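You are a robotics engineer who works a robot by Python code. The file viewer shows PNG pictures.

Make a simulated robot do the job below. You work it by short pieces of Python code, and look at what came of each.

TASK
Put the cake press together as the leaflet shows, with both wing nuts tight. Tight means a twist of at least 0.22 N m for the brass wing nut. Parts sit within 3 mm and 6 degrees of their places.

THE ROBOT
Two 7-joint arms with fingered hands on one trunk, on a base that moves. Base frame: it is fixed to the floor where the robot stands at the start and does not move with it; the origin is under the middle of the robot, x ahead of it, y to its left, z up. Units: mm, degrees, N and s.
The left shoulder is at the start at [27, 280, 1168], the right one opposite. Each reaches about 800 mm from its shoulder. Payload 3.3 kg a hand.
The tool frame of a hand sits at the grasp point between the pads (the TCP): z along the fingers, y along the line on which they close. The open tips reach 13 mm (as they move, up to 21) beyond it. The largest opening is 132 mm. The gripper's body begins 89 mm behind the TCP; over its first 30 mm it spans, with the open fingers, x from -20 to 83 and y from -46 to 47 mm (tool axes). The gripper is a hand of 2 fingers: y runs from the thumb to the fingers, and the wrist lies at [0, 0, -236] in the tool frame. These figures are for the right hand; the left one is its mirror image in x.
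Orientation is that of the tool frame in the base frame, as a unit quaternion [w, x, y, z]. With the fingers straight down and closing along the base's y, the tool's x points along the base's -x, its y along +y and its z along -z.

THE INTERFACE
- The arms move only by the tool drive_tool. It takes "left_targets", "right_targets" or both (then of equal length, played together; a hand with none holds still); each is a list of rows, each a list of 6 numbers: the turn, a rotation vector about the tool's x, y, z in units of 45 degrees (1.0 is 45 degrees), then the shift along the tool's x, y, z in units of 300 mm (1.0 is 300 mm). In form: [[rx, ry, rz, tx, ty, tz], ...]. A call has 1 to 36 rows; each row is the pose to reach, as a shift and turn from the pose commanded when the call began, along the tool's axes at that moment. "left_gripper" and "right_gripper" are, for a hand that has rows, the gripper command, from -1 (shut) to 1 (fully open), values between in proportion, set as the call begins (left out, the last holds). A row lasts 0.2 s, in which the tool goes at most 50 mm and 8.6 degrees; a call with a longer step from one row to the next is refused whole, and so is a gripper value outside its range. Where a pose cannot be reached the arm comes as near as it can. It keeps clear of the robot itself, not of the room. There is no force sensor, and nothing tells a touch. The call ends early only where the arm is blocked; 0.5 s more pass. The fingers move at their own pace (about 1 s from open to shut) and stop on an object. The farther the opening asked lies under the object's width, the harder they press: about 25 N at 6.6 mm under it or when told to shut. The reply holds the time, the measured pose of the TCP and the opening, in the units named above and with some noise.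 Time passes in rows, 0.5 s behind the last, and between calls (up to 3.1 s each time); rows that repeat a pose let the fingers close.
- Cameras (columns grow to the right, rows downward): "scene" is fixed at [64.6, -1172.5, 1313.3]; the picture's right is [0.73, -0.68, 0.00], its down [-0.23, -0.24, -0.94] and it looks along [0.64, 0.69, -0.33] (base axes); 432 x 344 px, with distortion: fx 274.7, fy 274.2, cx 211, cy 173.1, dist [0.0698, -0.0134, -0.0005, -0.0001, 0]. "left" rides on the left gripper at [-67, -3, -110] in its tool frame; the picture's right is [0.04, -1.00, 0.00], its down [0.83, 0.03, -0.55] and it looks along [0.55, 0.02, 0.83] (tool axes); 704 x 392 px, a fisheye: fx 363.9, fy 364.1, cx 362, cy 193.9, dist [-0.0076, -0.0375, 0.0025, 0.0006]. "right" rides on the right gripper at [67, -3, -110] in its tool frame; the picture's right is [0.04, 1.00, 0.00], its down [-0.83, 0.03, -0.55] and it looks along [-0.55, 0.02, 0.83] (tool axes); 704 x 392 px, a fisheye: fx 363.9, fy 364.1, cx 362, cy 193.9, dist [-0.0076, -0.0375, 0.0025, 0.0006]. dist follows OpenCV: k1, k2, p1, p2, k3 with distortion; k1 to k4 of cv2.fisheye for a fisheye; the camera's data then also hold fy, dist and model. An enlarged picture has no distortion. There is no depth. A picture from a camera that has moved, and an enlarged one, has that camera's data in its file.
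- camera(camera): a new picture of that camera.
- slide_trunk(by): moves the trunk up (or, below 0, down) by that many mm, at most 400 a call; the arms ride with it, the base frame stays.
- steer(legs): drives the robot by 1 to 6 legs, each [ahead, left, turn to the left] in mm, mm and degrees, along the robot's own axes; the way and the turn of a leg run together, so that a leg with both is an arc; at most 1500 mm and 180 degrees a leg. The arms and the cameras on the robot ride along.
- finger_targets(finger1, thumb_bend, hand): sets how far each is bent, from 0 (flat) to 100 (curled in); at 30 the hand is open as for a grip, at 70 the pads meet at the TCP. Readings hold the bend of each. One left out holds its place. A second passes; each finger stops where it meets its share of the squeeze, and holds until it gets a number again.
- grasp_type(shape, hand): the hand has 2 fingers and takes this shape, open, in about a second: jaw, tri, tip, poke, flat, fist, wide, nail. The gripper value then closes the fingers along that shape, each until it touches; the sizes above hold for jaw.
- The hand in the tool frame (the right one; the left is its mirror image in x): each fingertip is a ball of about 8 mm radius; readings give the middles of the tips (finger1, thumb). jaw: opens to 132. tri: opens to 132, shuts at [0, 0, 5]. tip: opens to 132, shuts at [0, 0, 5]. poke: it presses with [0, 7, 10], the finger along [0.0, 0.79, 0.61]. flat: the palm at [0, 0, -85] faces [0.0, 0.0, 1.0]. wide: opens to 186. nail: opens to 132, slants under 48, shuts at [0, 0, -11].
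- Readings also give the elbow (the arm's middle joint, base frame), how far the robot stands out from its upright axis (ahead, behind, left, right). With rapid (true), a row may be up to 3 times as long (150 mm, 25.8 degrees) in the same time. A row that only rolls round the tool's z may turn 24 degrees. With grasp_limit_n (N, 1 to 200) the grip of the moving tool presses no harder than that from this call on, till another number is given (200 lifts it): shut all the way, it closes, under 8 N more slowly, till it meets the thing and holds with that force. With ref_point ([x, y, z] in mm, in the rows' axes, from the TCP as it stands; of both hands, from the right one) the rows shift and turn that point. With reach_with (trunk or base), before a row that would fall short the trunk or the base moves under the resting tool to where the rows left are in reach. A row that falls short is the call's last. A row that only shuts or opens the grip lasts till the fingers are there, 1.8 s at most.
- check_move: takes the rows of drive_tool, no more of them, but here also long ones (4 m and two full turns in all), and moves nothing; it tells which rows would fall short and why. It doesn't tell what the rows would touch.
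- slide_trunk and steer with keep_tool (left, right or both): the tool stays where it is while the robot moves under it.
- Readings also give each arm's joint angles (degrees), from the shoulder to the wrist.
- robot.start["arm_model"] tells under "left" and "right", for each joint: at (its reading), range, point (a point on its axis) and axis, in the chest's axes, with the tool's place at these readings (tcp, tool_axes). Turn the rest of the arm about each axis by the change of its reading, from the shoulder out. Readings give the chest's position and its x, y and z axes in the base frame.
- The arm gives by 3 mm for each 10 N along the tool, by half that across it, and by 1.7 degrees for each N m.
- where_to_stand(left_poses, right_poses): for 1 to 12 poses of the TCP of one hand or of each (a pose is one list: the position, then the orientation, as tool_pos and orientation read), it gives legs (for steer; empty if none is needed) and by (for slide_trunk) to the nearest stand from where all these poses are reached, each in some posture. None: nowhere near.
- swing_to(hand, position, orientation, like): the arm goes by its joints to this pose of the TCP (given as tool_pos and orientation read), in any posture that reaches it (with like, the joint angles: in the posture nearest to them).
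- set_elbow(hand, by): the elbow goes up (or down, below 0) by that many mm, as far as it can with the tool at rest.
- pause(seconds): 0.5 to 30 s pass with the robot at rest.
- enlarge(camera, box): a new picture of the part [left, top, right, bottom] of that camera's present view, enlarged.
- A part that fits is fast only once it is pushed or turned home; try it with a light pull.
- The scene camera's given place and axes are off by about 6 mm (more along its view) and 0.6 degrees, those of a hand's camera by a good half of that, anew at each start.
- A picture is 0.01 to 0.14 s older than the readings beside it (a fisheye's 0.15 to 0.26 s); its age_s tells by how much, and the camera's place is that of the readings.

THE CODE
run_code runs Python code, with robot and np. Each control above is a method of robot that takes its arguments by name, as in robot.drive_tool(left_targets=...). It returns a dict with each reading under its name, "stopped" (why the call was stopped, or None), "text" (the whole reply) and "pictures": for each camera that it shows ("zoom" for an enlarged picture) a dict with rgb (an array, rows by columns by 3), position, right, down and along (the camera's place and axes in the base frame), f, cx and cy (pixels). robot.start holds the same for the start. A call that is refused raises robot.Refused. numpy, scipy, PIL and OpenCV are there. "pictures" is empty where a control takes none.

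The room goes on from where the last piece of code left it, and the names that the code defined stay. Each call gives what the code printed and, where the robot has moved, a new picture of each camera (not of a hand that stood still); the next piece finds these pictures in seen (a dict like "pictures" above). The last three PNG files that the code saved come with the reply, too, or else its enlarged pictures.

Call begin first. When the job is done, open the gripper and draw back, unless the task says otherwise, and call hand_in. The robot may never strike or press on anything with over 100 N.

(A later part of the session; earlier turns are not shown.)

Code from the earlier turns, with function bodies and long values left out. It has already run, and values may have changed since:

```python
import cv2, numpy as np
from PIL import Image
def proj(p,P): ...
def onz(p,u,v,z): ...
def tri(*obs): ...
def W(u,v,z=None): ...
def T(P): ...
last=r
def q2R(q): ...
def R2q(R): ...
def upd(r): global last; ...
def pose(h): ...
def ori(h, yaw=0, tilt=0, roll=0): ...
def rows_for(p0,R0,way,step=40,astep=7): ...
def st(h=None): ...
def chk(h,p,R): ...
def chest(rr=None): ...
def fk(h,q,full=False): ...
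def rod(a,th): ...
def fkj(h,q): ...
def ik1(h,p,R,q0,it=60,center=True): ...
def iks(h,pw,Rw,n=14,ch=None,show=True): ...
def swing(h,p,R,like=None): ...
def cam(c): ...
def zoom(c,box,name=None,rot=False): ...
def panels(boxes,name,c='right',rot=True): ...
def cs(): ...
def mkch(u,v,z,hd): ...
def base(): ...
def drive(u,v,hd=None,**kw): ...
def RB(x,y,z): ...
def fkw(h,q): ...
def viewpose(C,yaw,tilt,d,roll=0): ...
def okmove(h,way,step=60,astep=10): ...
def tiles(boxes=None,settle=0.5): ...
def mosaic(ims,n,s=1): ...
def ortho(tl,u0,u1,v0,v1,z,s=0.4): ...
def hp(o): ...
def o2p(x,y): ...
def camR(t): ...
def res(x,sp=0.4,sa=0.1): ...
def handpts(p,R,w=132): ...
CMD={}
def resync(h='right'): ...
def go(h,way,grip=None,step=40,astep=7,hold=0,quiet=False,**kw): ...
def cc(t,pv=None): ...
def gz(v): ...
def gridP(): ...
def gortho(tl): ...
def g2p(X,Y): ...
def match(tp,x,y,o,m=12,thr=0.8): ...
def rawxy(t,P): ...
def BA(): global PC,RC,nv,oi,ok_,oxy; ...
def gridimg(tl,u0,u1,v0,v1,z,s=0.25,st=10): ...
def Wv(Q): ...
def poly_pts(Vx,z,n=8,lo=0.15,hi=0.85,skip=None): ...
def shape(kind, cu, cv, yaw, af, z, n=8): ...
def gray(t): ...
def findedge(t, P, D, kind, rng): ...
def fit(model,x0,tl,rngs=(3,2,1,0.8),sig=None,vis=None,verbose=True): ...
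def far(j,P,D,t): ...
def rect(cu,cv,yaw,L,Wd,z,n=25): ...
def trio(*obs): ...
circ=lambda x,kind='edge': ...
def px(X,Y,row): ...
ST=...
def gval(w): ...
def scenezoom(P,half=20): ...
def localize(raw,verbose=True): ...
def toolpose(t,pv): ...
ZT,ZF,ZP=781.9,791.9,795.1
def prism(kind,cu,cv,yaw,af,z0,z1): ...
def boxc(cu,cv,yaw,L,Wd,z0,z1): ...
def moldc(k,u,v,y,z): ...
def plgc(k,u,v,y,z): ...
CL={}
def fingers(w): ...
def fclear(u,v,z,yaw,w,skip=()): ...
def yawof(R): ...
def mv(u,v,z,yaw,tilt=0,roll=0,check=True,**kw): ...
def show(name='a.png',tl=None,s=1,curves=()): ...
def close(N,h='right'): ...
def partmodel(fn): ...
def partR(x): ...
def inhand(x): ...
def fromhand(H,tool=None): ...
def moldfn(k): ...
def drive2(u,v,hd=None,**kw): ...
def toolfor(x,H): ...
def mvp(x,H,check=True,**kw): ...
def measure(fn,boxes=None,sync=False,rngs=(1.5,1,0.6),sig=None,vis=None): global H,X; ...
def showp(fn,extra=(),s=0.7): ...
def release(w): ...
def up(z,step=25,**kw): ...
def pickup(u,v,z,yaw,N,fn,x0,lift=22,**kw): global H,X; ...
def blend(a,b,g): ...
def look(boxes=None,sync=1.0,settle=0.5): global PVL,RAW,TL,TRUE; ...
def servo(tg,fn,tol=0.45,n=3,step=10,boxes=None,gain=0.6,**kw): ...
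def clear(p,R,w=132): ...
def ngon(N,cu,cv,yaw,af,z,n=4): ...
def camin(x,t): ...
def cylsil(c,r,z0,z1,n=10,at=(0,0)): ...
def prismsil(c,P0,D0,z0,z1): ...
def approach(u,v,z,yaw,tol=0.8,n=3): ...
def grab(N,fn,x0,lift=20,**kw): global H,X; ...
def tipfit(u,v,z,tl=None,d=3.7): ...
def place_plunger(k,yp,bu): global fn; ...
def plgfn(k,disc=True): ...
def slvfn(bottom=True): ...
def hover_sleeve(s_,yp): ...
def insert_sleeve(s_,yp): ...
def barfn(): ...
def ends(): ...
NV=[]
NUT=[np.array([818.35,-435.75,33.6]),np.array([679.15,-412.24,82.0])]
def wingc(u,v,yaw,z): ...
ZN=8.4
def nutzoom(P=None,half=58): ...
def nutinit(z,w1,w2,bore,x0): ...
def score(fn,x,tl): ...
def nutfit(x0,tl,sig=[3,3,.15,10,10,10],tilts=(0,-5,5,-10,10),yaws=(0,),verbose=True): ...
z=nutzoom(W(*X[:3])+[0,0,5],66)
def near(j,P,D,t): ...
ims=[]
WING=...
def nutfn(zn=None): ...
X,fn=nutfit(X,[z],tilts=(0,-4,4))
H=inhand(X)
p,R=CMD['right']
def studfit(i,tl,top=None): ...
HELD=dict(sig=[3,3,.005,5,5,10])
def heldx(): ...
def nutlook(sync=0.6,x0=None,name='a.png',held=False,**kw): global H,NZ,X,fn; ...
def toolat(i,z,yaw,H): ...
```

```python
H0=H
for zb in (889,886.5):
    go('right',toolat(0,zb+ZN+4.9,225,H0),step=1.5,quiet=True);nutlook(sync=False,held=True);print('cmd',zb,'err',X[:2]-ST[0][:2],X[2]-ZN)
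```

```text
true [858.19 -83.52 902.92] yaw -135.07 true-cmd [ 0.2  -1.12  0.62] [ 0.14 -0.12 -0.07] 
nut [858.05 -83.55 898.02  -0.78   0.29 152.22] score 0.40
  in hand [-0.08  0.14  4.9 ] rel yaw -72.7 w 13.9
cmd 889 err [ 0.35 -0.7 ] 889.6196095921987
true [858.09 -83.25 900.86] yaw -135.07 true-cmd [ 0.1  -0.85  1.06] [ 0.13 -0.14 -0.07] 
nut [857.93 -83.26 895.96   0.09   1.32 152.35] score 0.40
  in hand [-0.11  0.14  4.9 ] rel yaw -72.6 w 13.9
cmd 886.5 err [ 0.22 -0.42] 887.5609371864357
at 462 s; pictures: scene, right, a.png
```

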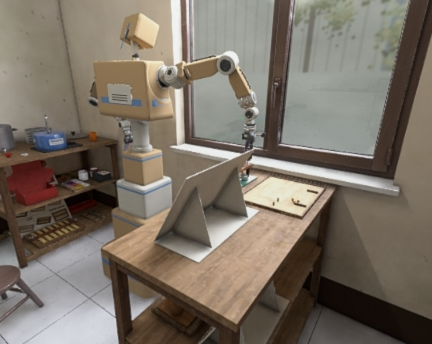

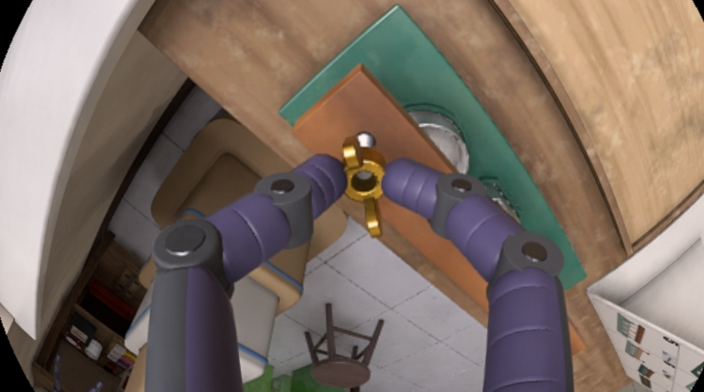

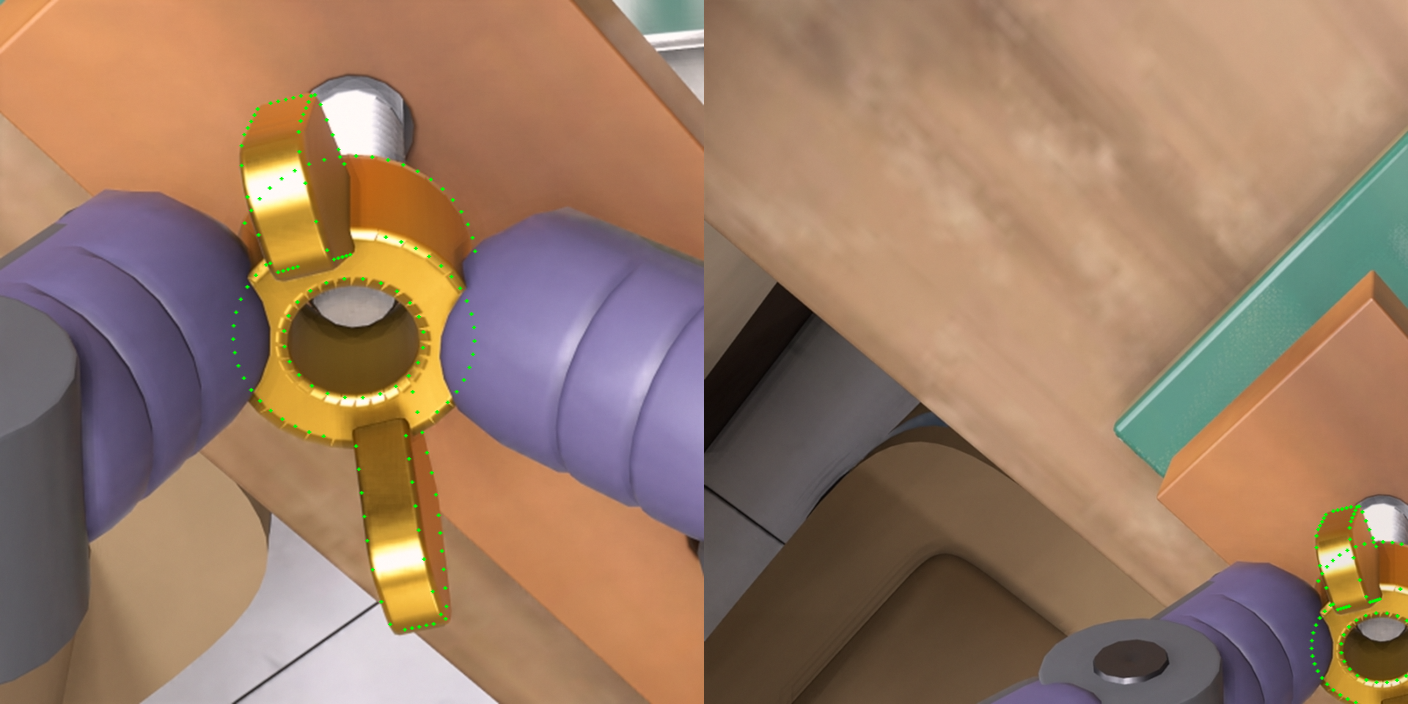

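```python
zb=885
go('right',toolat(0,zb+ZN+4.9,225,H0),step=1.5,quiet=True);nutlook(sync=False,held=True);print('cmd',zb,'err',X[:2]-ST[0][:2],X[2]-ZN)
```

```text
true [857.97 -82.16 899.06] yaw -135.08 true-cmd [-0.03  0.24  0.76] [ 0.12 -0.12 -0.08] 
nut [857.86 -82.37 894.16  -0.99   0.03 152.22] score 0.42
  in hand [0.07 0.24 4.9 ] rel yaw -72.7 w 13.9
cmd 885 err [0.16 0.48] 885.7589160831543
at 463 s; pictures: scene, a.png
```

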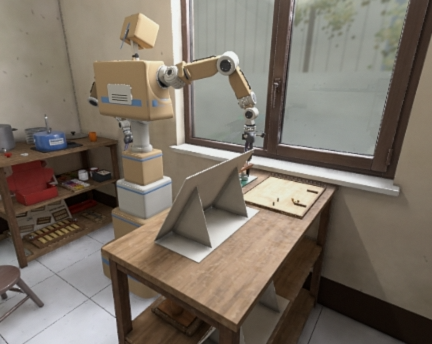

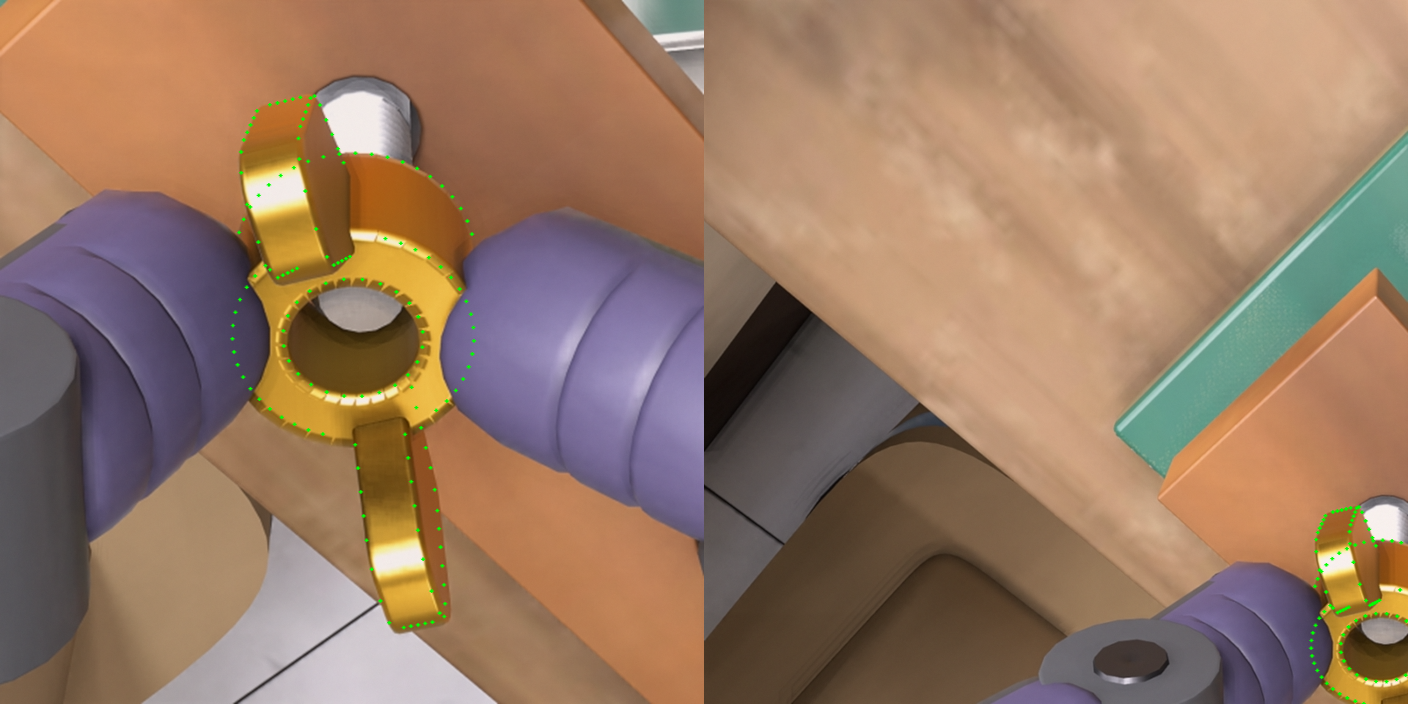

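```python
for zb in (883,881,879,877):
    go('right',toolat(0,zb+ZN+4.9,225,H0),step=1.5,quiet=True);nutlook(sync=False,held=True);print('cmd',zb,'err',X[:2]-ST[0][:2],X[2]-ZN)
    if X[2]-ZN-zb>1.6 or abs(H[0][0])>0.7: break
```

```text
true [857.65 -81.98 896.9 ] yaw -135.07 true-cmd [-0.35  0.42  0.6 ] [ 0.13 -0.12 -0.07] 
nut [857.22 -82.1  892.    -0.57   0.45 152.44] score 0.41
  in hand [-0.22  0.4   4.9 ] rel yaw -72.5 w 13.9
cmd 883 err [-0.48  0.75] 883.5979859758901
true [858.17 -82.15 895.07] yaw -135.08 true-cmd [0.17 0.26 0.77] [ 0.15 -0.09 -0.08] 
nut [858.02 -82.45 890.16  -0.47   0.45 152.47] score 0.39
  in hand [0.12 0.33 4.9 ] rel yaw -72.5 w 13.9
cmd 881 err [0.32 0.4 ] 881.7649420434725
true [858.62 -82.18 892.23] yaw -135.07 true-cmd [ 0.62  0.23 -0.07] [ 0.08 -0.08 -0.07] 
nut [857.93 -82.35 887.33   0.06   1.62 152.69] score 0.42
  in hand [-0.36  0.62  4.9 ] rel yaw -72.2 w 13.9
cmd 879 err [0.23 0.5 ] 878.9308900595305
true [858.69 -82.17 890.76] yaw -135.07 true-cmd [0.69 0.23 0.46] [ 0.1  -0.05 -0.07] 
nut [857.95 -82.35 885.86   0.34   2.31 152.81] score 0.43
  in hand [-0.39  0.66  4.9 ] rel yaw -72.1 w 13.9
cmd 877 err [0.25 0.49] 877.4565753769893
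at 468 s; pictures: scene, right, a.png
```

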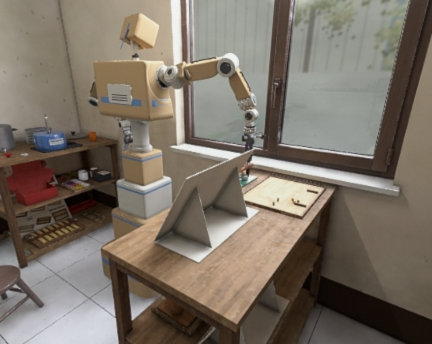

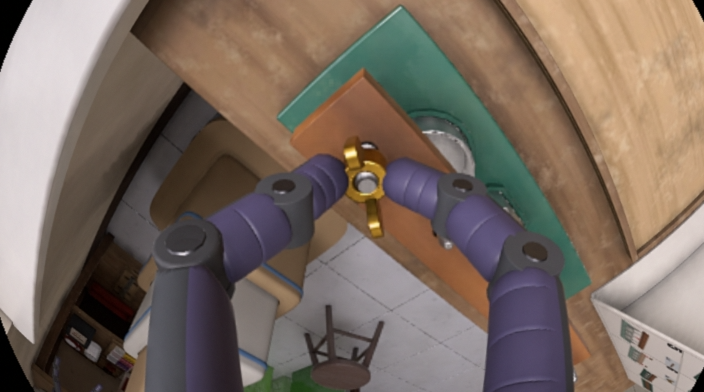

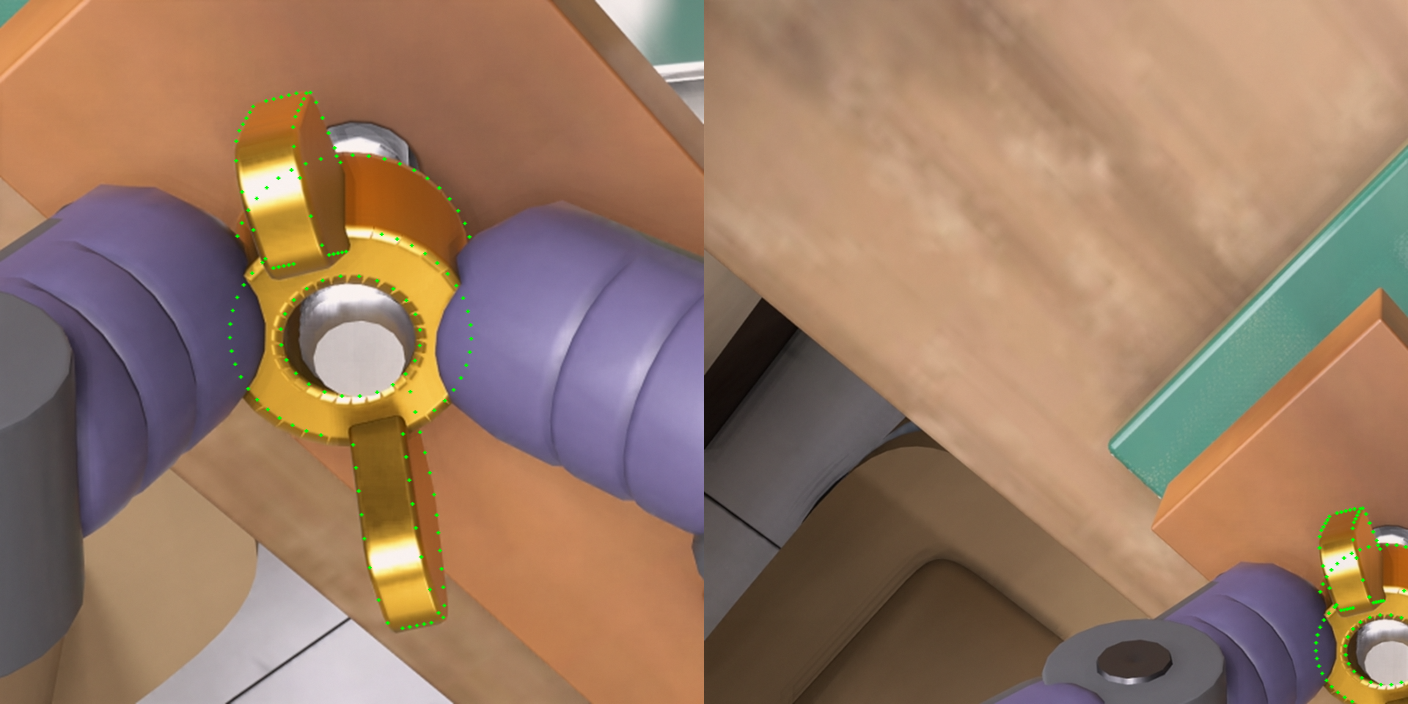

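```python
for zb in (875,873,871,869,867.5):
    go('right',toolat(0,zb+ZN+4.9,225,H0),step=1.5,quiet=True);nutlook(sync=False,held=True,tilts=(0,),yaws=(0,));print('cmd',zb,'err',X[:2]-ST[0][:2],X[2]-ZN)
    if X[2]-ZN-zb>1.5 or abs(H[0][0])>0.9: break
```

```text
true [859.   -82.05 889.24] yaw -135.07 true-cmd [1.   0.35 0.94] [ 0.13 -0.06 -0.07] 
nut [857.88 -82.36 884.34   0.31   1.76 152.84] score 0.38
  in hand [-0.56  1.02  4.9 ] rel yaw -72.1 w 13.9
cmd 875 err [0.18 0.48] 875.9409910851261
true [858.97 -82.27 887.15] yaw -135.07 true-cmd [0.97 0.14 0.85] [ 0.14 -0.1  -0.07] 
nut [858.06 -82.52 882.25  -0.18  -0.69 152.52] score 0.35
  in hand [-0.46  0.83  4.9 ] rel yaw -72.4 w 13.9
cmd 873 err [0.36 0.33] 873.8488748551212
true [858.32 -82.42 884.42] yaw -135.07 true-cmd [ 0.32 -0.01  0.12] [ 0.09 -0.07 -0.07] 
nut [857.48 -82.71 879.52  -0.82   0.19 153.  ] score 0.38
  in hand [-0.39  0.81  4.9 ] rel yaw -71.9 w 13.9
cmd 871 err [-0.22  0.14] 871.1196406212068
true [858.28 -82.43 883.71] yaw -135.06 true-cmd [ 0.28 -0.02  1.41] [ 0.07 -0.16 -0.06] 
nut [857.33 -82.46 878.8   -1.58  -1.47 152.65] score 0.34
  in hand [-0.66  0.71  4.9 ] rel yaw -72.3 w 14.0
cmd 869 err [-0.37  0.39] 870.4049457137364
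true [858.67 -82.15 883.09] yaw -135.09 true-cmd [0.68 0.25 2.29] [-0.03 -0.06 -0.09] 
nut [857.07 -82.2  878.19  -1.82  -1.5  152.8 ] score 0.34
  in hand [-1.1   1.17  4.9 ] rel yaw -72.1 w 14.6
cmd 867.5 err [-0.63  0.64] 869.7856324658559
at 474 s; pictures: scene, right, a.png
```

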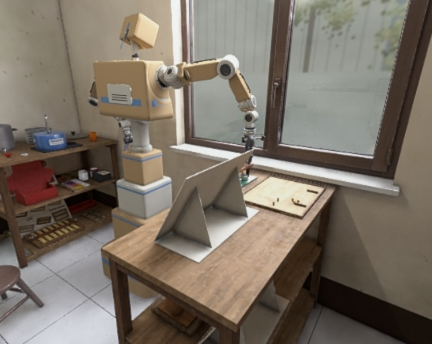

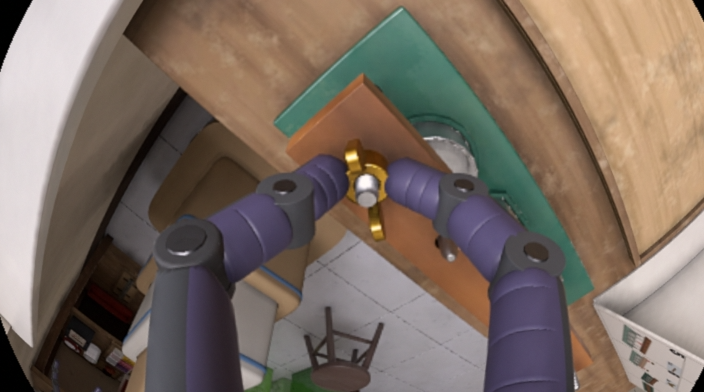

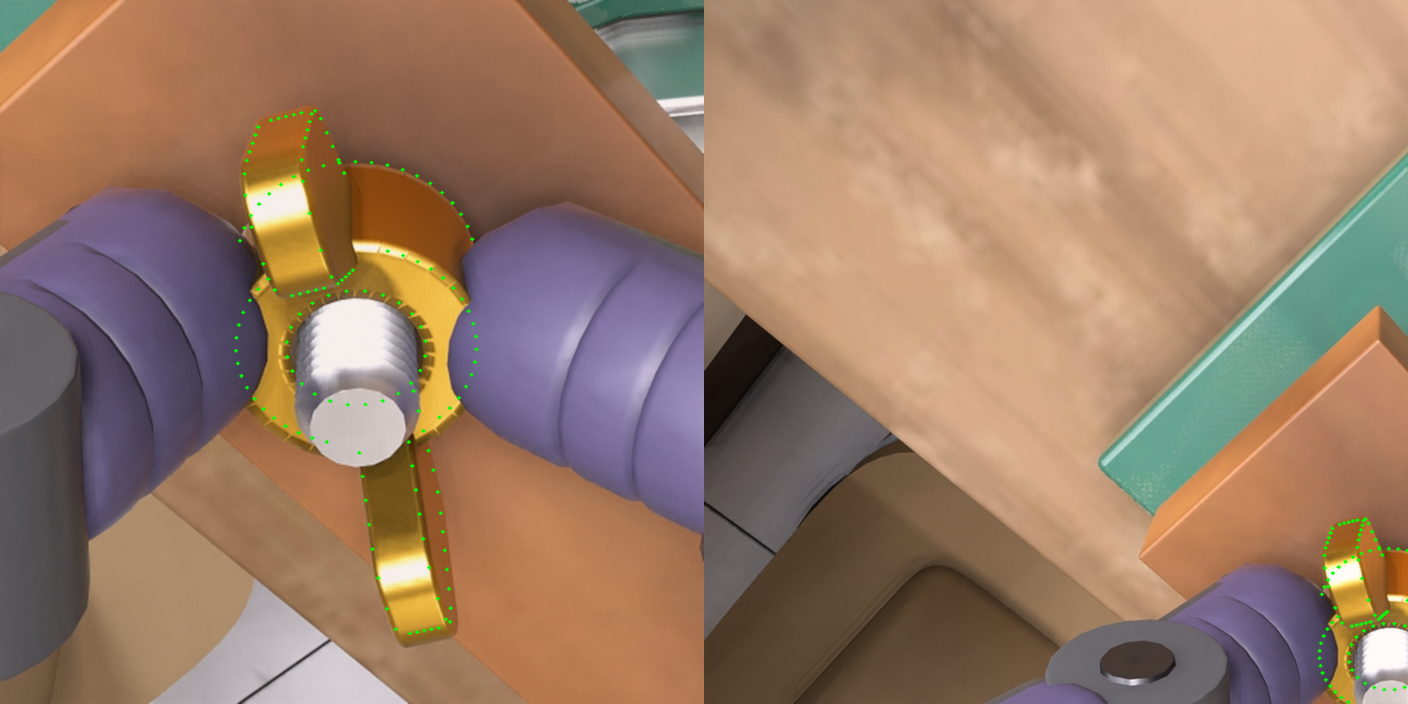

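```python
def nuton(i,zb,yaw,name='a.png',yaws=(0,-6,6),dolook=True):
    global X,fn,NZ
    if dolook: look(sync=False)
    x0=np.array([ST[i][0],ST[i][1],zb+ZN,0,0,yaw]);NZ=nutzoom(W(*x0[:3])+[0,0,4],66);best=None
    for dz in (0,-1.5,1.5):
        for y in yaws:
            x=x0+[0,0,dz,0,0,y];f_=nutfn();x=fit(partmodel(f_),x,[NZ],rngs=(1.2,.7,.45),sig=[.02,.02,5,.03,.03,10],verbose=False);s_=score(f_,x,[NZ])
            if best is None or s_>best[0]: best=(s_,x,f_)
    X,fn=best[1:];rel=(X[5]-yawof(TRUE[1])+90)%180-90
    print('  nut bottom %.2f yaw %.1f rel %.1f'%(X[2]-ZN,X[5],rel),'off',X[:2]-ST[i][:2],'score %.2f'%best[0],'w',last['right_width'])
    if name: show(name,tl=[NZ,TL[0]],curves=[(c[0],(0,255,0)) for c in partmodel(fn)(X,NZ)])
    return X[2]-ZN,X[5]
def turn(i,y0,y1,z0,z1,off=(0,0.6),astep=10,**kw):
    n=max(1,int(np.ceil(abs(y1-y0)/astep)));way=[toolat(i,z0+(z1-z0)*k/n,y0+(y1-y0)*k/n,(np.r_[off,0],)) for k in range(1,n+1)]
    ok,t=okmove('right',way,astep=25)
    if not ok: raise RuntimeError(t)
    return go('right',way,astep=astep+.01,quiet=True,**kw)
zb,ny=nuton(0,871,152.8,dolook=False)
turn(0,225,135,882,881.7,astep=8);zb,ny=nuton(0,zb-0.3,ny-90)
```

```text
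nut bottom 871.73 yaw 153.1 rel -71.8 off [-0.   -0.07] score 0.38 w 14.6
true [859.08 -83.58 883.13] yaw 135.10 true-cmd [ 0.96 -0.31  1.43] [0.11 0.31 0.1 ] 
  nut bottom 871.33 yaw 68.5 rel -66.6 off [-0.01  0.  ] score 0.30 w 14.6
at 477 s; pictures: scene, right, a.png
```

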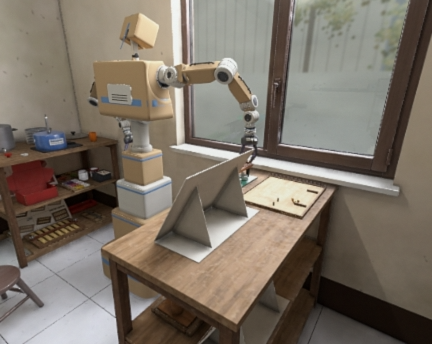

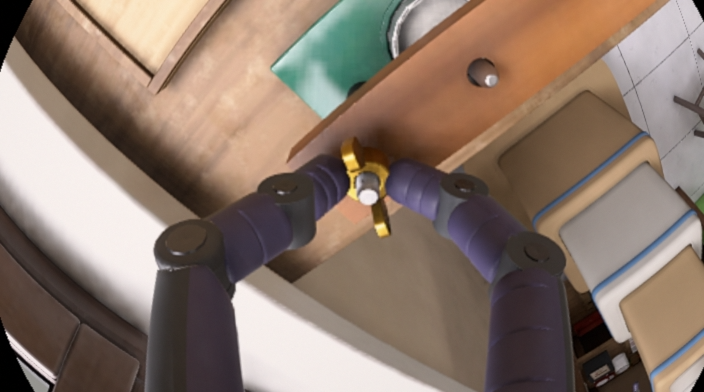

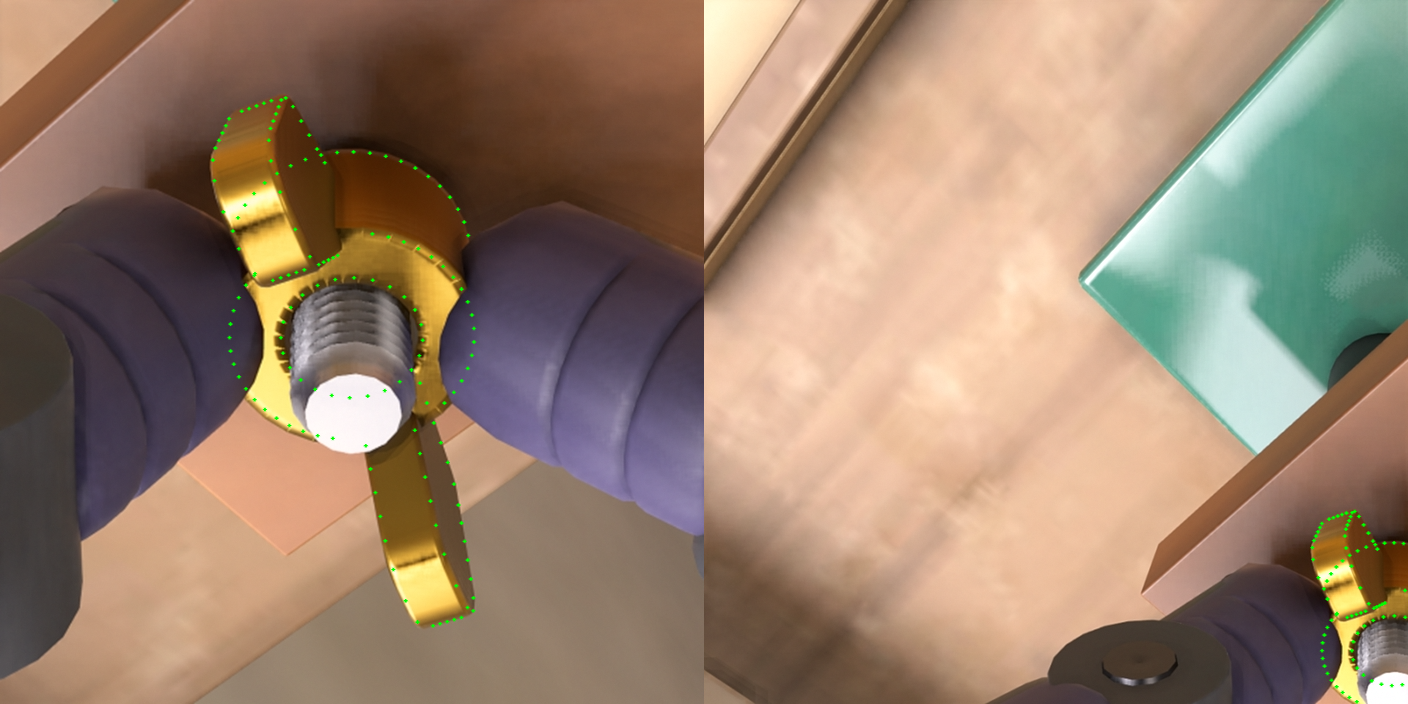

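```python
turn(0,135,45,881.7,881.3,astep=8);zb,ny=nuton(0,zb-0.3,ny-88);print(last['right_joint angles'])
turn(0,45,-45,881.3,880.9,astep=8);zb,ny=nuton(0,zb-0.3,ny-88);print(last['right_joint angles'])
```

```text
true [857.74 -83.52 882.57] yaw 45.20 true-cmd [ 0.46 -0.24  1.27] [0.36 0.2  0.2 ] 
  nut bottom 870.72 yaw -20.6 rel -65.8 off [0. 0.] score 0.35 w 14.7
[1.0, 98.3, -50.6, 83.5, -41.0, 13.5, 41.0]
true [857.78 -82.32 882.24] yaw -45.01 true-cmd [0.51 0.1  1.34] [-0.06 -0.04 -0.01] 
  nut bottom 870.80 yaw -110.4 rel -65.4 off [-0.    0.01] score 0.28 w 12.9
[11.1, 97.6, -58.4, 84.2, -42.9, 11.6, 130.3]
at 484 s; pictures: scene, right, a.png
```

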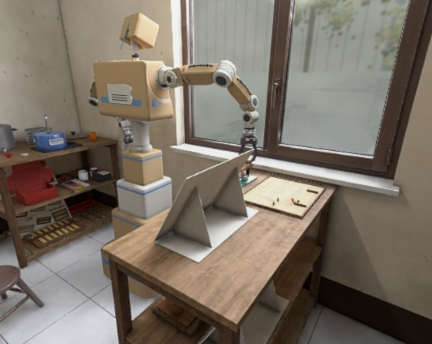

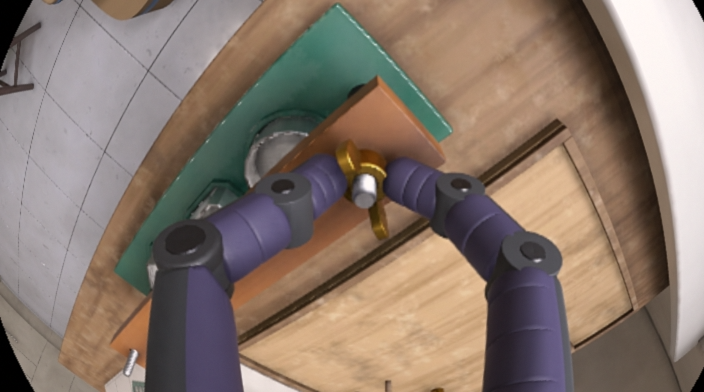

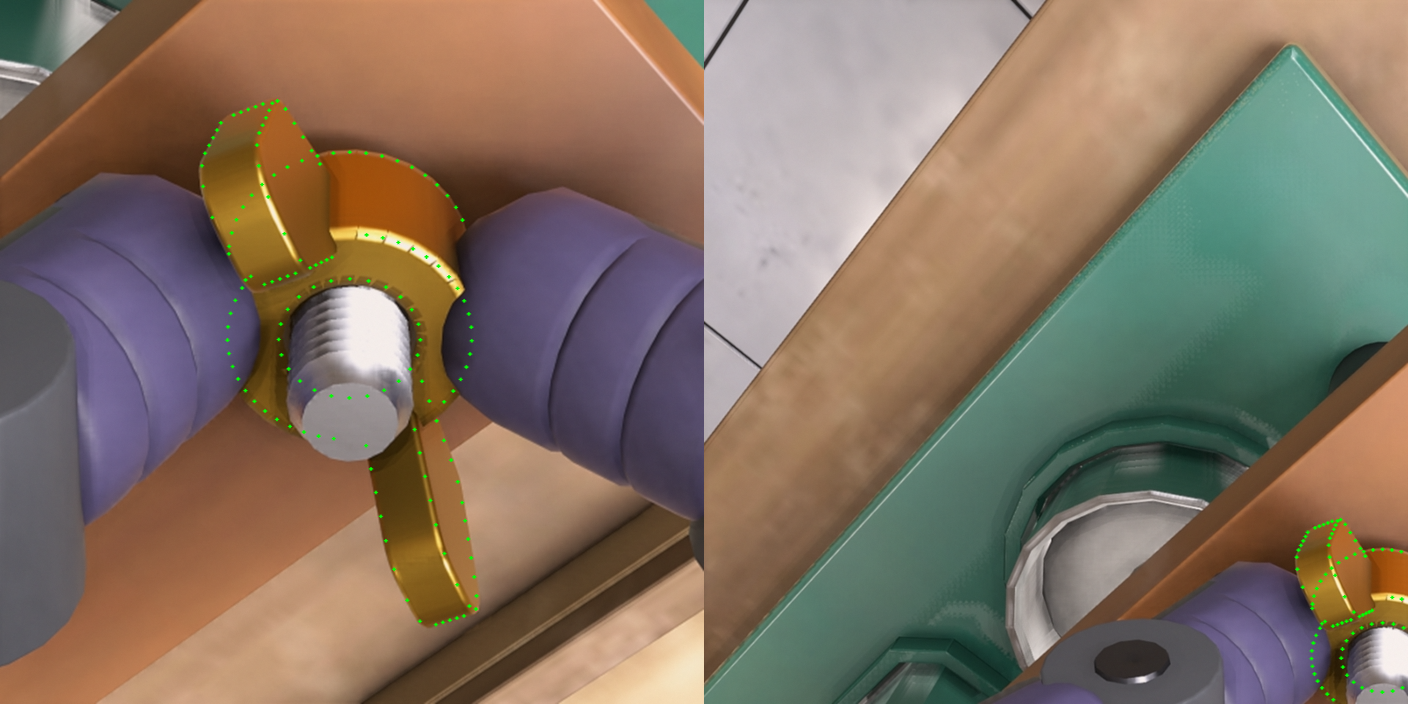

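```python
def pickyaw(ny,lo=-100,hi=-72,top=245):
    for y in range(top,0,-1):
        rel=(ny-y)%180-180
        if lo<=rel<=hi: return y
def regrip(i,cy,zb,ny,N=10,dz=12.6,yaw=None,w=30,zmin=880.8,grip=True):
    y=pickyaw(ny) if yaw is None else yaw;z=max(zb+dz,zmin);H00=(np.zeros(3),)
    go('right',toolat(i,T(TRUE[0])[2],cy,(np.array([0,.6,0]),)),grip=gval(w),hold=2,quiet=True)
    go('right',toolat(i,914,cy,H00),step=10,quiet=True)
    turn(i,cy,y,914,914,off=(0,0),astep=20);look(sync=0.7)
    zb,ny=nuton(i,zb,ny,dolook=False,name=None)
    go('right',toolat(i,z,y,H00),step=8,quiet=True);look(sync=0.5)
    if grip:
        go('right',toolat(i,z,y,H00),grip=-1,grasp_limit_n=N,hold=2,quiet=True)
    return y,z,zb,ny
cy,cz,zb,ny=regrip(0,-45,zb,ny);print(cy,cz,last['right_width'],last['right_joint angles'])
turn(0,cy,-60,cz,cz-1.25*(cy+60)/360,astep=10);zb,ny=nuton(0,zb-0.8,ny-(cy+60)+5,yaws=(0,-6,6,12));cy=-60;print(last['right_joint angles'])
```

```text
at [859.23 -81.01 880.1 ] err [ 1.96  1.41 -2.14] ang [-0.11 -0.03  0.13] w 30.7
at [861.45 -81.18 913.9 ] err [ 3.75  1.67 -0.1 ] ang [-0.11 -0.03  0.13] w 31.6
Traceback (most recent call last):
  File "code89", line 16, in <module>
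    cy,cz,zb,ny=regrip(0,-45,zb,ny);print(cy,cz,last['right_width'],last['right_joint angles'])
                ~~~~~~^^^^^^^^^^^^^
  File "code89", line 10, in regrip
    turn(i,cy,y,914,914,off=(0,0),astep=20);look(sync=0.7)
    ~~~~^^^^^^^^^^^^^^^^^^^^^^^^^^^^^^^^^^^
  File "code87", line 17, in turn
    if not ok: raise RuntimeError(t)
               ^^^^^^^^^^^^^^^^^^^^^
RuntimeError: right hand would fall short: row 10, 11 (row 10: joint 5, 7 at its end (1 is at the shoulder); short by 2.0 mm and 103.0 degrees; another posture of the arm reaches the last pose; with reach_with the robot looks for a place from which the rows are in reach)
at 486 s; pictures: scene, right
```

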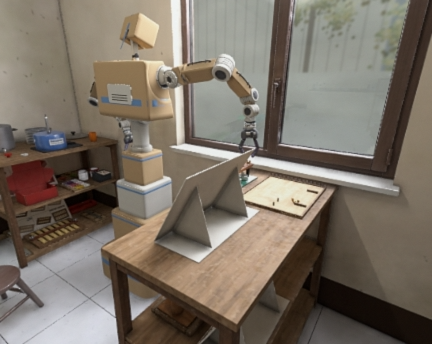

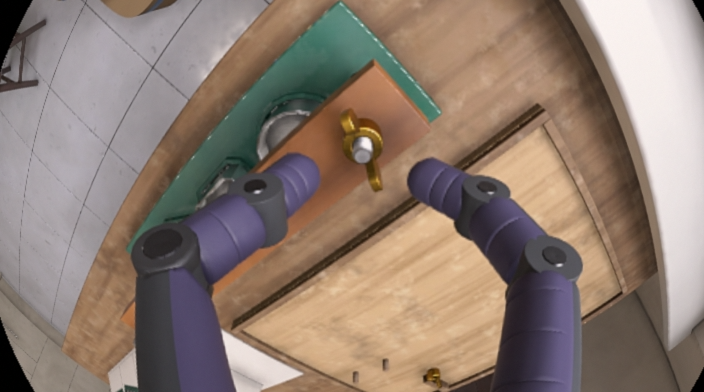

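```python
def turn1(i,y0,y1,z0,z1,off=(0,0.6),astep=10,**kw):
    n=max(1,int(np.ceil(abs(y1-y0)/astep)));way=[toolat(i,z0+(z1-z0)*k/n,y0+(y1-y0)*k/n,(np.r_[off,0],)) for k in range(1,n+1)]
    ok,t=okmove('right',way,astep=25)
    if not ok: raise RuntimeError(t)
    return go('right',way,astep=astep+1,quiet=True,**kw)
def turn(i,y0,y1,z0,z1,**kw):
    n=max(1,int(np.ceil(abs(y1-y0)/150)))
    for k in range(n): r=turn1(i,y0+(y1-y0)*k/n,y0+(y1-y0)*(k+1)/n,z0+(z1-z0)*k/n,z0+(z1-z0)*(k+1)/n,**kw)
    return r
def letgo(i,cy,w=30):
    p,R=CMD['right'];go('right',(p,R),grip=gval(w),hold=2,quiet=True)
    go('right',toolat(i,914,cy,(np.zeros(3),)),step=10,quiet=True)
def regrip(i,cy,zb,ny,N=10,dz=12.6,yaw=None,zmin=880.8,grip=True):
    y=pickyaw(ny) if yaw is None else yaw;z=max(zb+dz,zmin);H00=(np.zeros(3),)
    turn(i,cy,y,914,914,off=(0,0),astep=20);look(sync=0.7)
    zb,ny=nuton(i,zb,ny,dolook=False,name=None)
    go('right',toolat(i,z+2,y,H00),step=8,quiet=True);look(sync=0.6)
    go('right',toolat(i,z,y,H00),quiet=True)
    if grip:
        go('right',toolat(i,z,y,H00),grip=-1,grasp_limit_n=N,hold=2,quiet=True)
    return y,z,zb,ny
cy,cz,zb,ny=regrip(0,-45,zb,ny);print(cy,cz,last['right_width'],last['right_joint angles'])
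turn(0,cy,-60,cz,cz-1.25*(cy+60)/360,astep=10);zb,ny=nuton(0,zb-0.8,ny-(cy+60)+5,yaws=(0,-6,6,12));cy=-60;print(last['right_joint angles'])
```

```text
at [861.98 -81.09 913.9 ] err [ 4.28  1.76 -0.1 ] ang [ 0.11 -0.04  0.26] w 31.6
true [858.54 -83.1  913.78] yaw 169.17 true-cmd [ 0.84 -0.25 -0.22] [0.23 0.13 0.17] 
  nut bottom 870.68 yaw -109.6 rel 81.2 off [ 0.08 -0.  ] score 0.37 w 31.6
true [857.93 -82.38 885.72] yaw 169.08 true-cmd [0.23 0.47 0.32] [0.22 0.07 0.08] 
169 883.396873847838 13.8 [-35.7, 110.0, -37.6, 87.7, -14.6, 18.1, -67.0]
true [857.5  -82.93 882.38] yaw -60.16 true-cmd [ 0.1  -0.6  -0.22] [ 0.15  0.1  -0.16] 
  nut bottom 869.96 yaw -341.4 rel 78.7 off [0. 0.] score 0.33 w 13.7
[7.9, 98.1, -56.1, 84.1, -42.3, 12.5, 145.7]
at 499 s; pictures: scene, right, a.png
```

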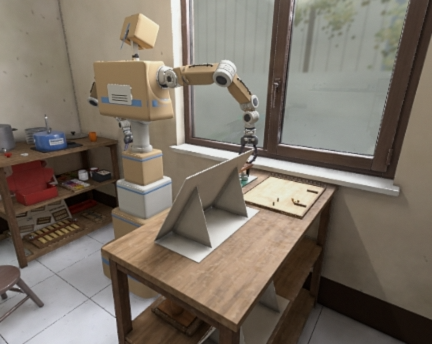

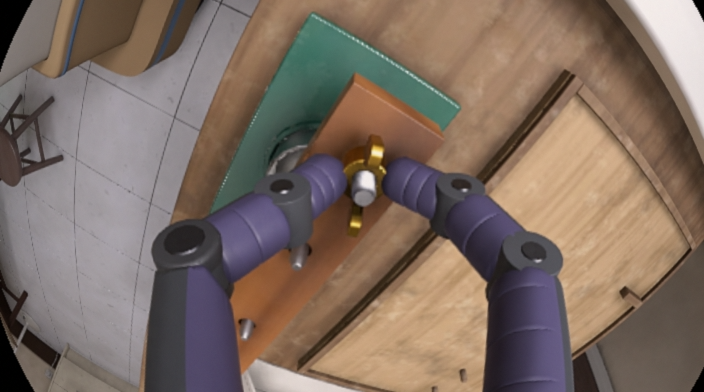

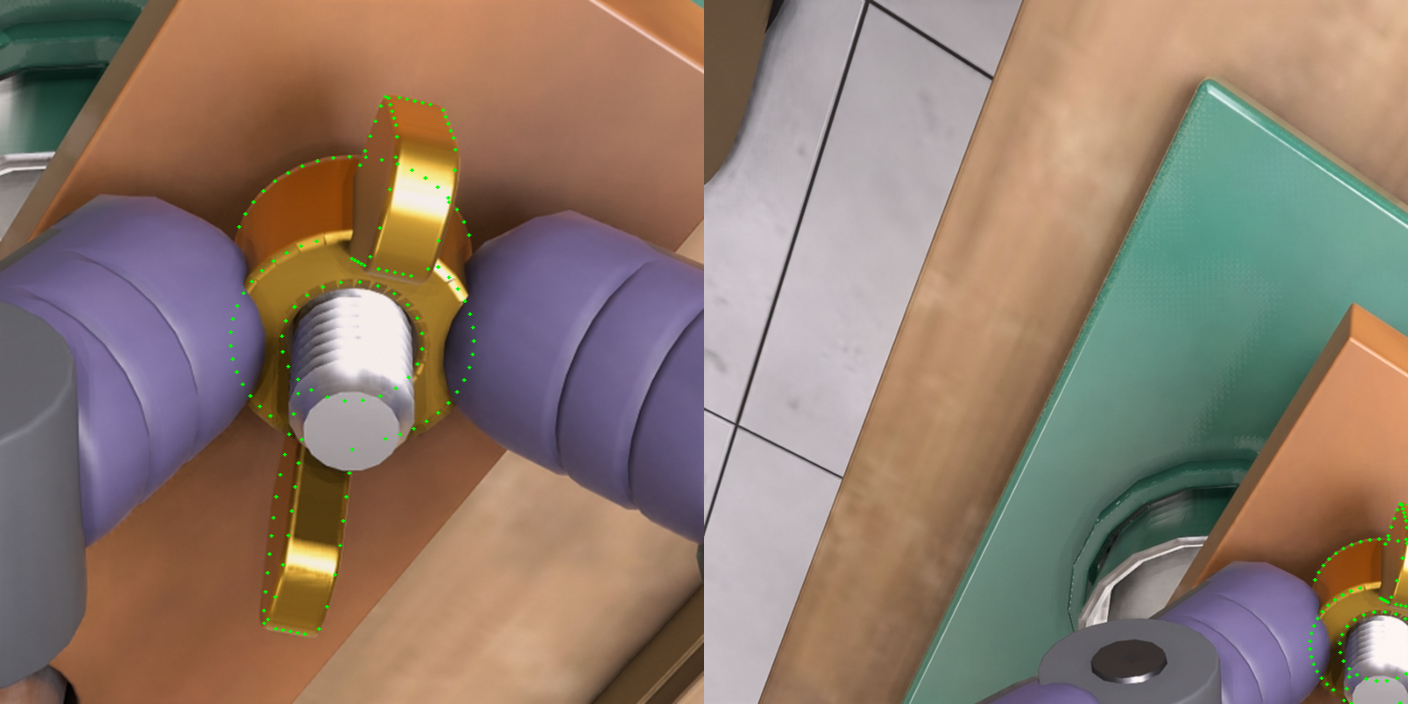

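```python
def stroke(i,cy,zb,ny,end=-65):
    letgo(i,cy);cy,cz,zb,ny=regrip(i,cy,zb,ny)
    room=(zb-867.35)/1.25*360;e=max(end,cy-max(room,0))
    if cy-e>5:
        turn(i,cy,e,cz,max(880.6,cz-1.25*(cy-e)/360),astep=10)
    zb,ny=nuton(i,zb-1.25*(cy-e)/360,ny-(cy-e),yaws=(0,-6,6,12))
    return e,zb,ny
for k in range(3):
    cy,zb,ny=stroke(0,cy,zb,ny);print('---',cy,zb,ny)
    if zb<867.6: break
studfit(0,[NZ],890)
```

```text
true [857.08 -83.49 914.42] yaw 117.87 true-cmd [-0.62 -0.64  0.42] [-0.03  0.14 -0.13] 
  nut bottom 869.87 yaw -341.8 rel 80.4 off [ 0.   -0.24] score 0.43 w 30.0
true [856.95 -83.   884.86] yaw 117.72 true-cmd [-0.75 -0.15  0.3 ] [-0.04  0.21 -0.28] 
true [857.23 -82.7  881.17] yaw -65.23 true-cmd [-0.21 -0.39 -0.75] [-0.11 -0.1  -0.23] 
  nut bottom 869.25 yaw -523.8 rel 81.4 off [0. 0.] score 0.34 w 11.7
--- -65 869.2491762177269 -523.8217180049038
true [858.13 -83.06 913.46] yaw 116.38 true-cmd [ 0.43 -0.21 -0.54] [ 0.01 -0.26  0.38] 
  nut bottom 869.34 yaw -524.4 rel 79.2 off [-0.   -0.14] score 0.42 w 29.4
true [858.48 -82.28 883.86] yaw 115.77 true-cmd [0.78 0.56 0.01] [ 0.07 -0.05 -0.23] 
true [857.66 -82.7  881.  ] yaw -64.85 true-cmd [ 0.21 -0.4  -0.22] [ 0.17 -0.1   0.15] 
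  nut bottom 868.84 yaw -706.3 rel 78.6 off [0. 0.] score 0.32 w 12.8
--- -65 868.8360448622406 -706.2515376515852
true [858.   -82.31 914.75] yaw 112.90 true-cmd [0.3  0.54 0.75] [-0.25 -0.05 -0.1 ] 
  nut bottom 868.58 yaw -706.5 rel 80.6 off [-0.  -0.1] score 0.36 w 29.8
true [857.59 -82.51 883.3 ] yaw 112.78 true-cmd [-0.11  0.34 -0.14] [-0.22  0.   -0.22] 
true [857.52 -82.41 880.45] yaw -64.83 true-cmd [ 0.08 -0.1  -0.37] [ 0.07 -0.18  0.17] 
  nut bottom 868.01 yaw -886.3 rel 78.5 off [0. 0.] score 0.33 w 12.1
--- -65 868.0057988116725 -886.3197295358812
[857.29 -83.05] n 17 med 0.04 inl 0.88
at 545 s; pictures: scene, right, a.png
```

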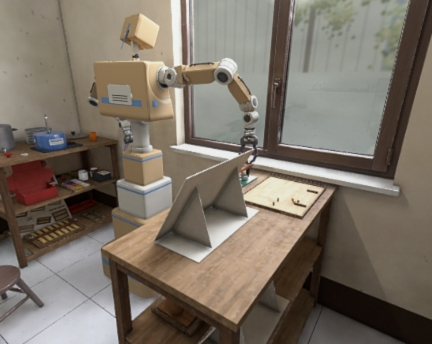

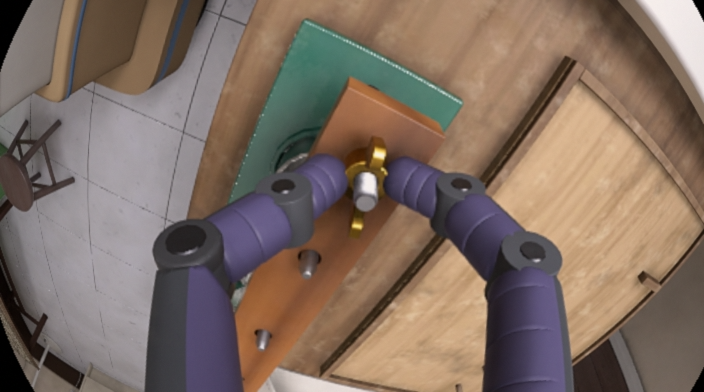

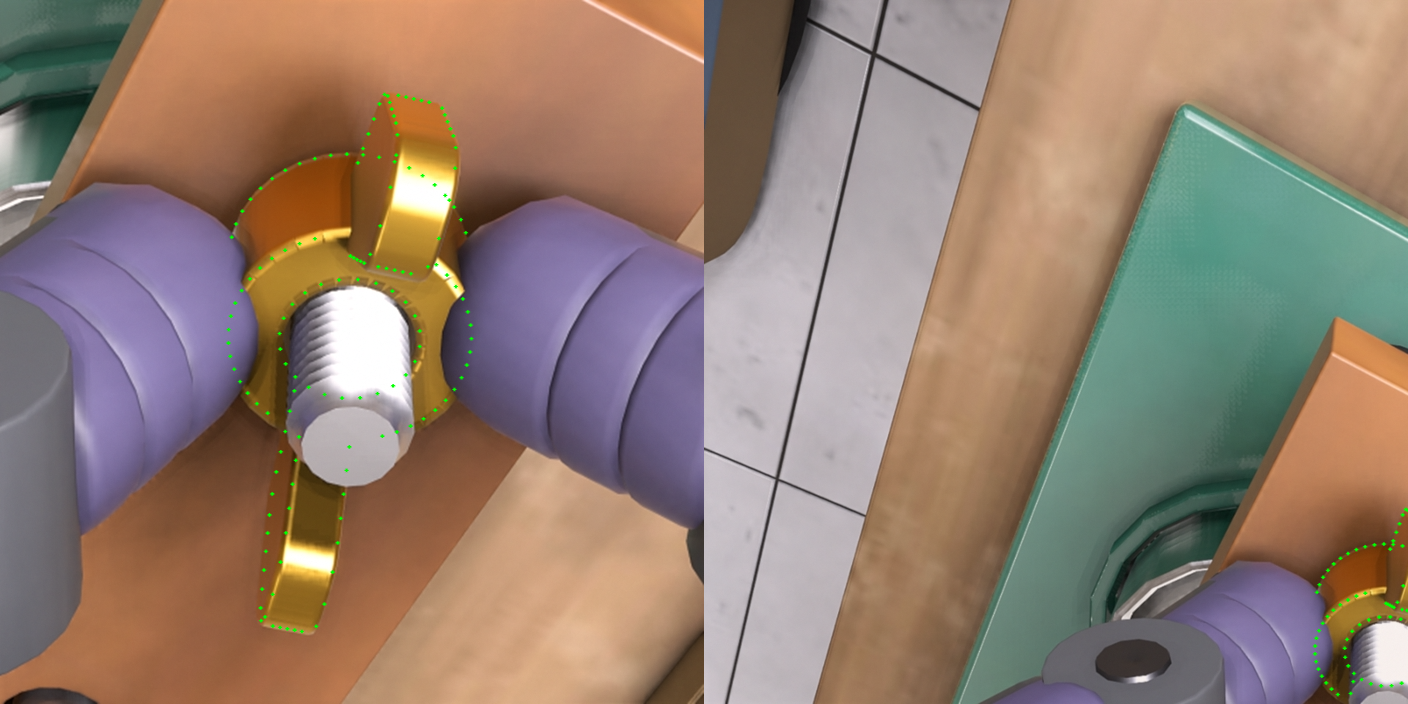

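```python
cy,zb,ny=stroke(0,cy,zb,ny);print('---',cy,zb,ny)
letgo(0,cy);cy,cz,zb,ny=regrip(0,cy,zb,ny)
zb,ny=nuton(0,zb,ny)
def creep(i,cy,cz,zb,ny,d=20,end=-65):
    while cy-d>=end:
        turn(i,cy,cy-d,cz,cz,astep=5);cy-=d;ny0=ny
        zb,ny=nuton(i,zb,ny-d*0.6,yaws=(0,-7,7))
        print('   hand',cy,'nut moved %.1f of %d'%(ny0-ny,d))
        if ny0-ny<d-4: break
    return cy,zb,ny
cy,zb,ny=creep(0,cy,cz,zb,ny)
```

```text
true [857.66 -83.   914.4 ] yaw 113.07 true-cmd [-0.04 -0.15  0.4 ] [ 0.46 -0.05  0.07] 
  nut bottom 868.11 yaw -886.7 rel 80.2 off [-0.   -0.21] score 0.41 w 31.4
true [857.61 -82.86 882.89] yaw 112.95 true-cmd [-0.09 -0.01  0.09] [ 0.17 -0.27 -0.05] 
true [856.89 -82.2  880.09] yaw -64.52 true-cmd [-0.56  0.1  -0.51] [-0.01  0.4   0.48] 
  nut bottom 867.50 yaw -1066.0 rel 78.5 off [0. 0.] score 0.32 w 12.2
--- -65 867.5035638053602 -1066.0011852600926
true [857.9  -82.56 912.6 ] yaw 113.14 true-cmd [ 0.2   0.29 -1.4 ] [-0.07  0.02  0.14] 
  nut bottom 867.31 yaw -1066.5 rel 80.3 off [-0.   -0.11] score 0.40 w 29.7
true [857.82 -83.86 883.2 ] yaw 113.05 true-cmd [ 0.12 -1.02  0.4 ] [ 0.   -0.02  0.05] 
true [857.32 -83.16 880.3 ] yaw 113.10 true-cmd [-0.38 -0.31 -0.5 ] [-0.02 -0.05  0.1 ] 
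  nut bottom 866.92 yaw -1067.7 rel 79.2 off [-0.   -0.12] score 0.37 w 11.4
at [858.61 -80.58 879.5 ] err [ 0.88  2.87 -1.3 ] ang [-0.11  0.12  0.17] w 11.2
true [857.81 -82.59 880.74] yaw 93.04 true-cmd [ 0.08  0.86 -0.06] [-0.15  0.22  0.04] 
  nut bottom 867.53 yaw -1088.0 rel 79.0 off [-0.  0.] score 0.35 w 11.2
   hand 93 nut moved 20.3 of 20
at [858.37 -80.73 879.2 ] err [ 0.85  2.69 -1.6 ] ang [-0.08  0.14 -0.04] w 11.1
true [857.56 -82.87 880.51] yaw 73.08 true-cmd [ 0.04  0.55 -0.29] [-0.05  0.22  0.07] 
  nut bottom 866.93 yaw -1108.2 rel 78.7 off [-0.   -0.01] score 0.32 w 11.1
   hand 73 nut moved 20.2 of 20
true [857.22 -83.13 880.76] yaw 53.11 true-cmd [-0.11  0.2  -0.04] [-0.07  0.14  0.11] 
  nut bottom 867.38 yaw -1128.5 rel 78.4 off [-0.14  0.  ] score 0.33 w 10.6
   hand 53 nut moved 20.3 of 20
true [857.09 -82.87 880.74] yaw 33.15 true-cmd [-0.11  0.31 -0.06] [-0.01 -0.01  0.15] 
  nut bottom 866.84 yaw -1148.5 rel 78.4 off [-0.01 -0.  ] score 0.30 w 10.5
   hand 33 nut moved 20.0 of 20
true [857.11 -83.06 880.81] yaw 13.21 true-cmd [-0.01 -0.08  0.01] [-0.11  0.37  0.21] 
  nut bottom 867.18 yaw -1168.9 rel 77.9 off [0. 0.] score 0.34 w 10.4
   hand 13 nut moved 20.4 of 20
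true [857.16 -82.78 880.63] yaw -7.00 true-cmd [ 0.05 -0.01 -0.17] [ 0.03  0.26 -0.  ] 
  nut bottom 867.21 yaw -1189.2 rel 77.8 off [-0.03  0.  ] score 0.35 w 10.4
   hand -7 nut moved 20.4 of 20
true [857.16 -82.79 880.66] yaw -27.05 true-cmd [-0.   -0.21 -0.14] [ 0.15  0.13 -0.05] 
  nut bottom 867.26 yaw -1209.2 rel 77.9 off [-0.01  0.  ] score 0.31 w 10.4
   hand -27 nut moved 20.0 of 20
true [857.43 -82.54 880.63] yaw -46.97 true-cmd [ 0.14 -0.13 -0.17] [-0.14  0.05  0.03] 
  nut bottom 867.22 yaw -1229.0 rel 77.9 off [-0.  0.] score 0.29 w 10.4
   hand -47 nut moved 19.9 of 20
at 584 s; pictures: scene, right, a.png
```

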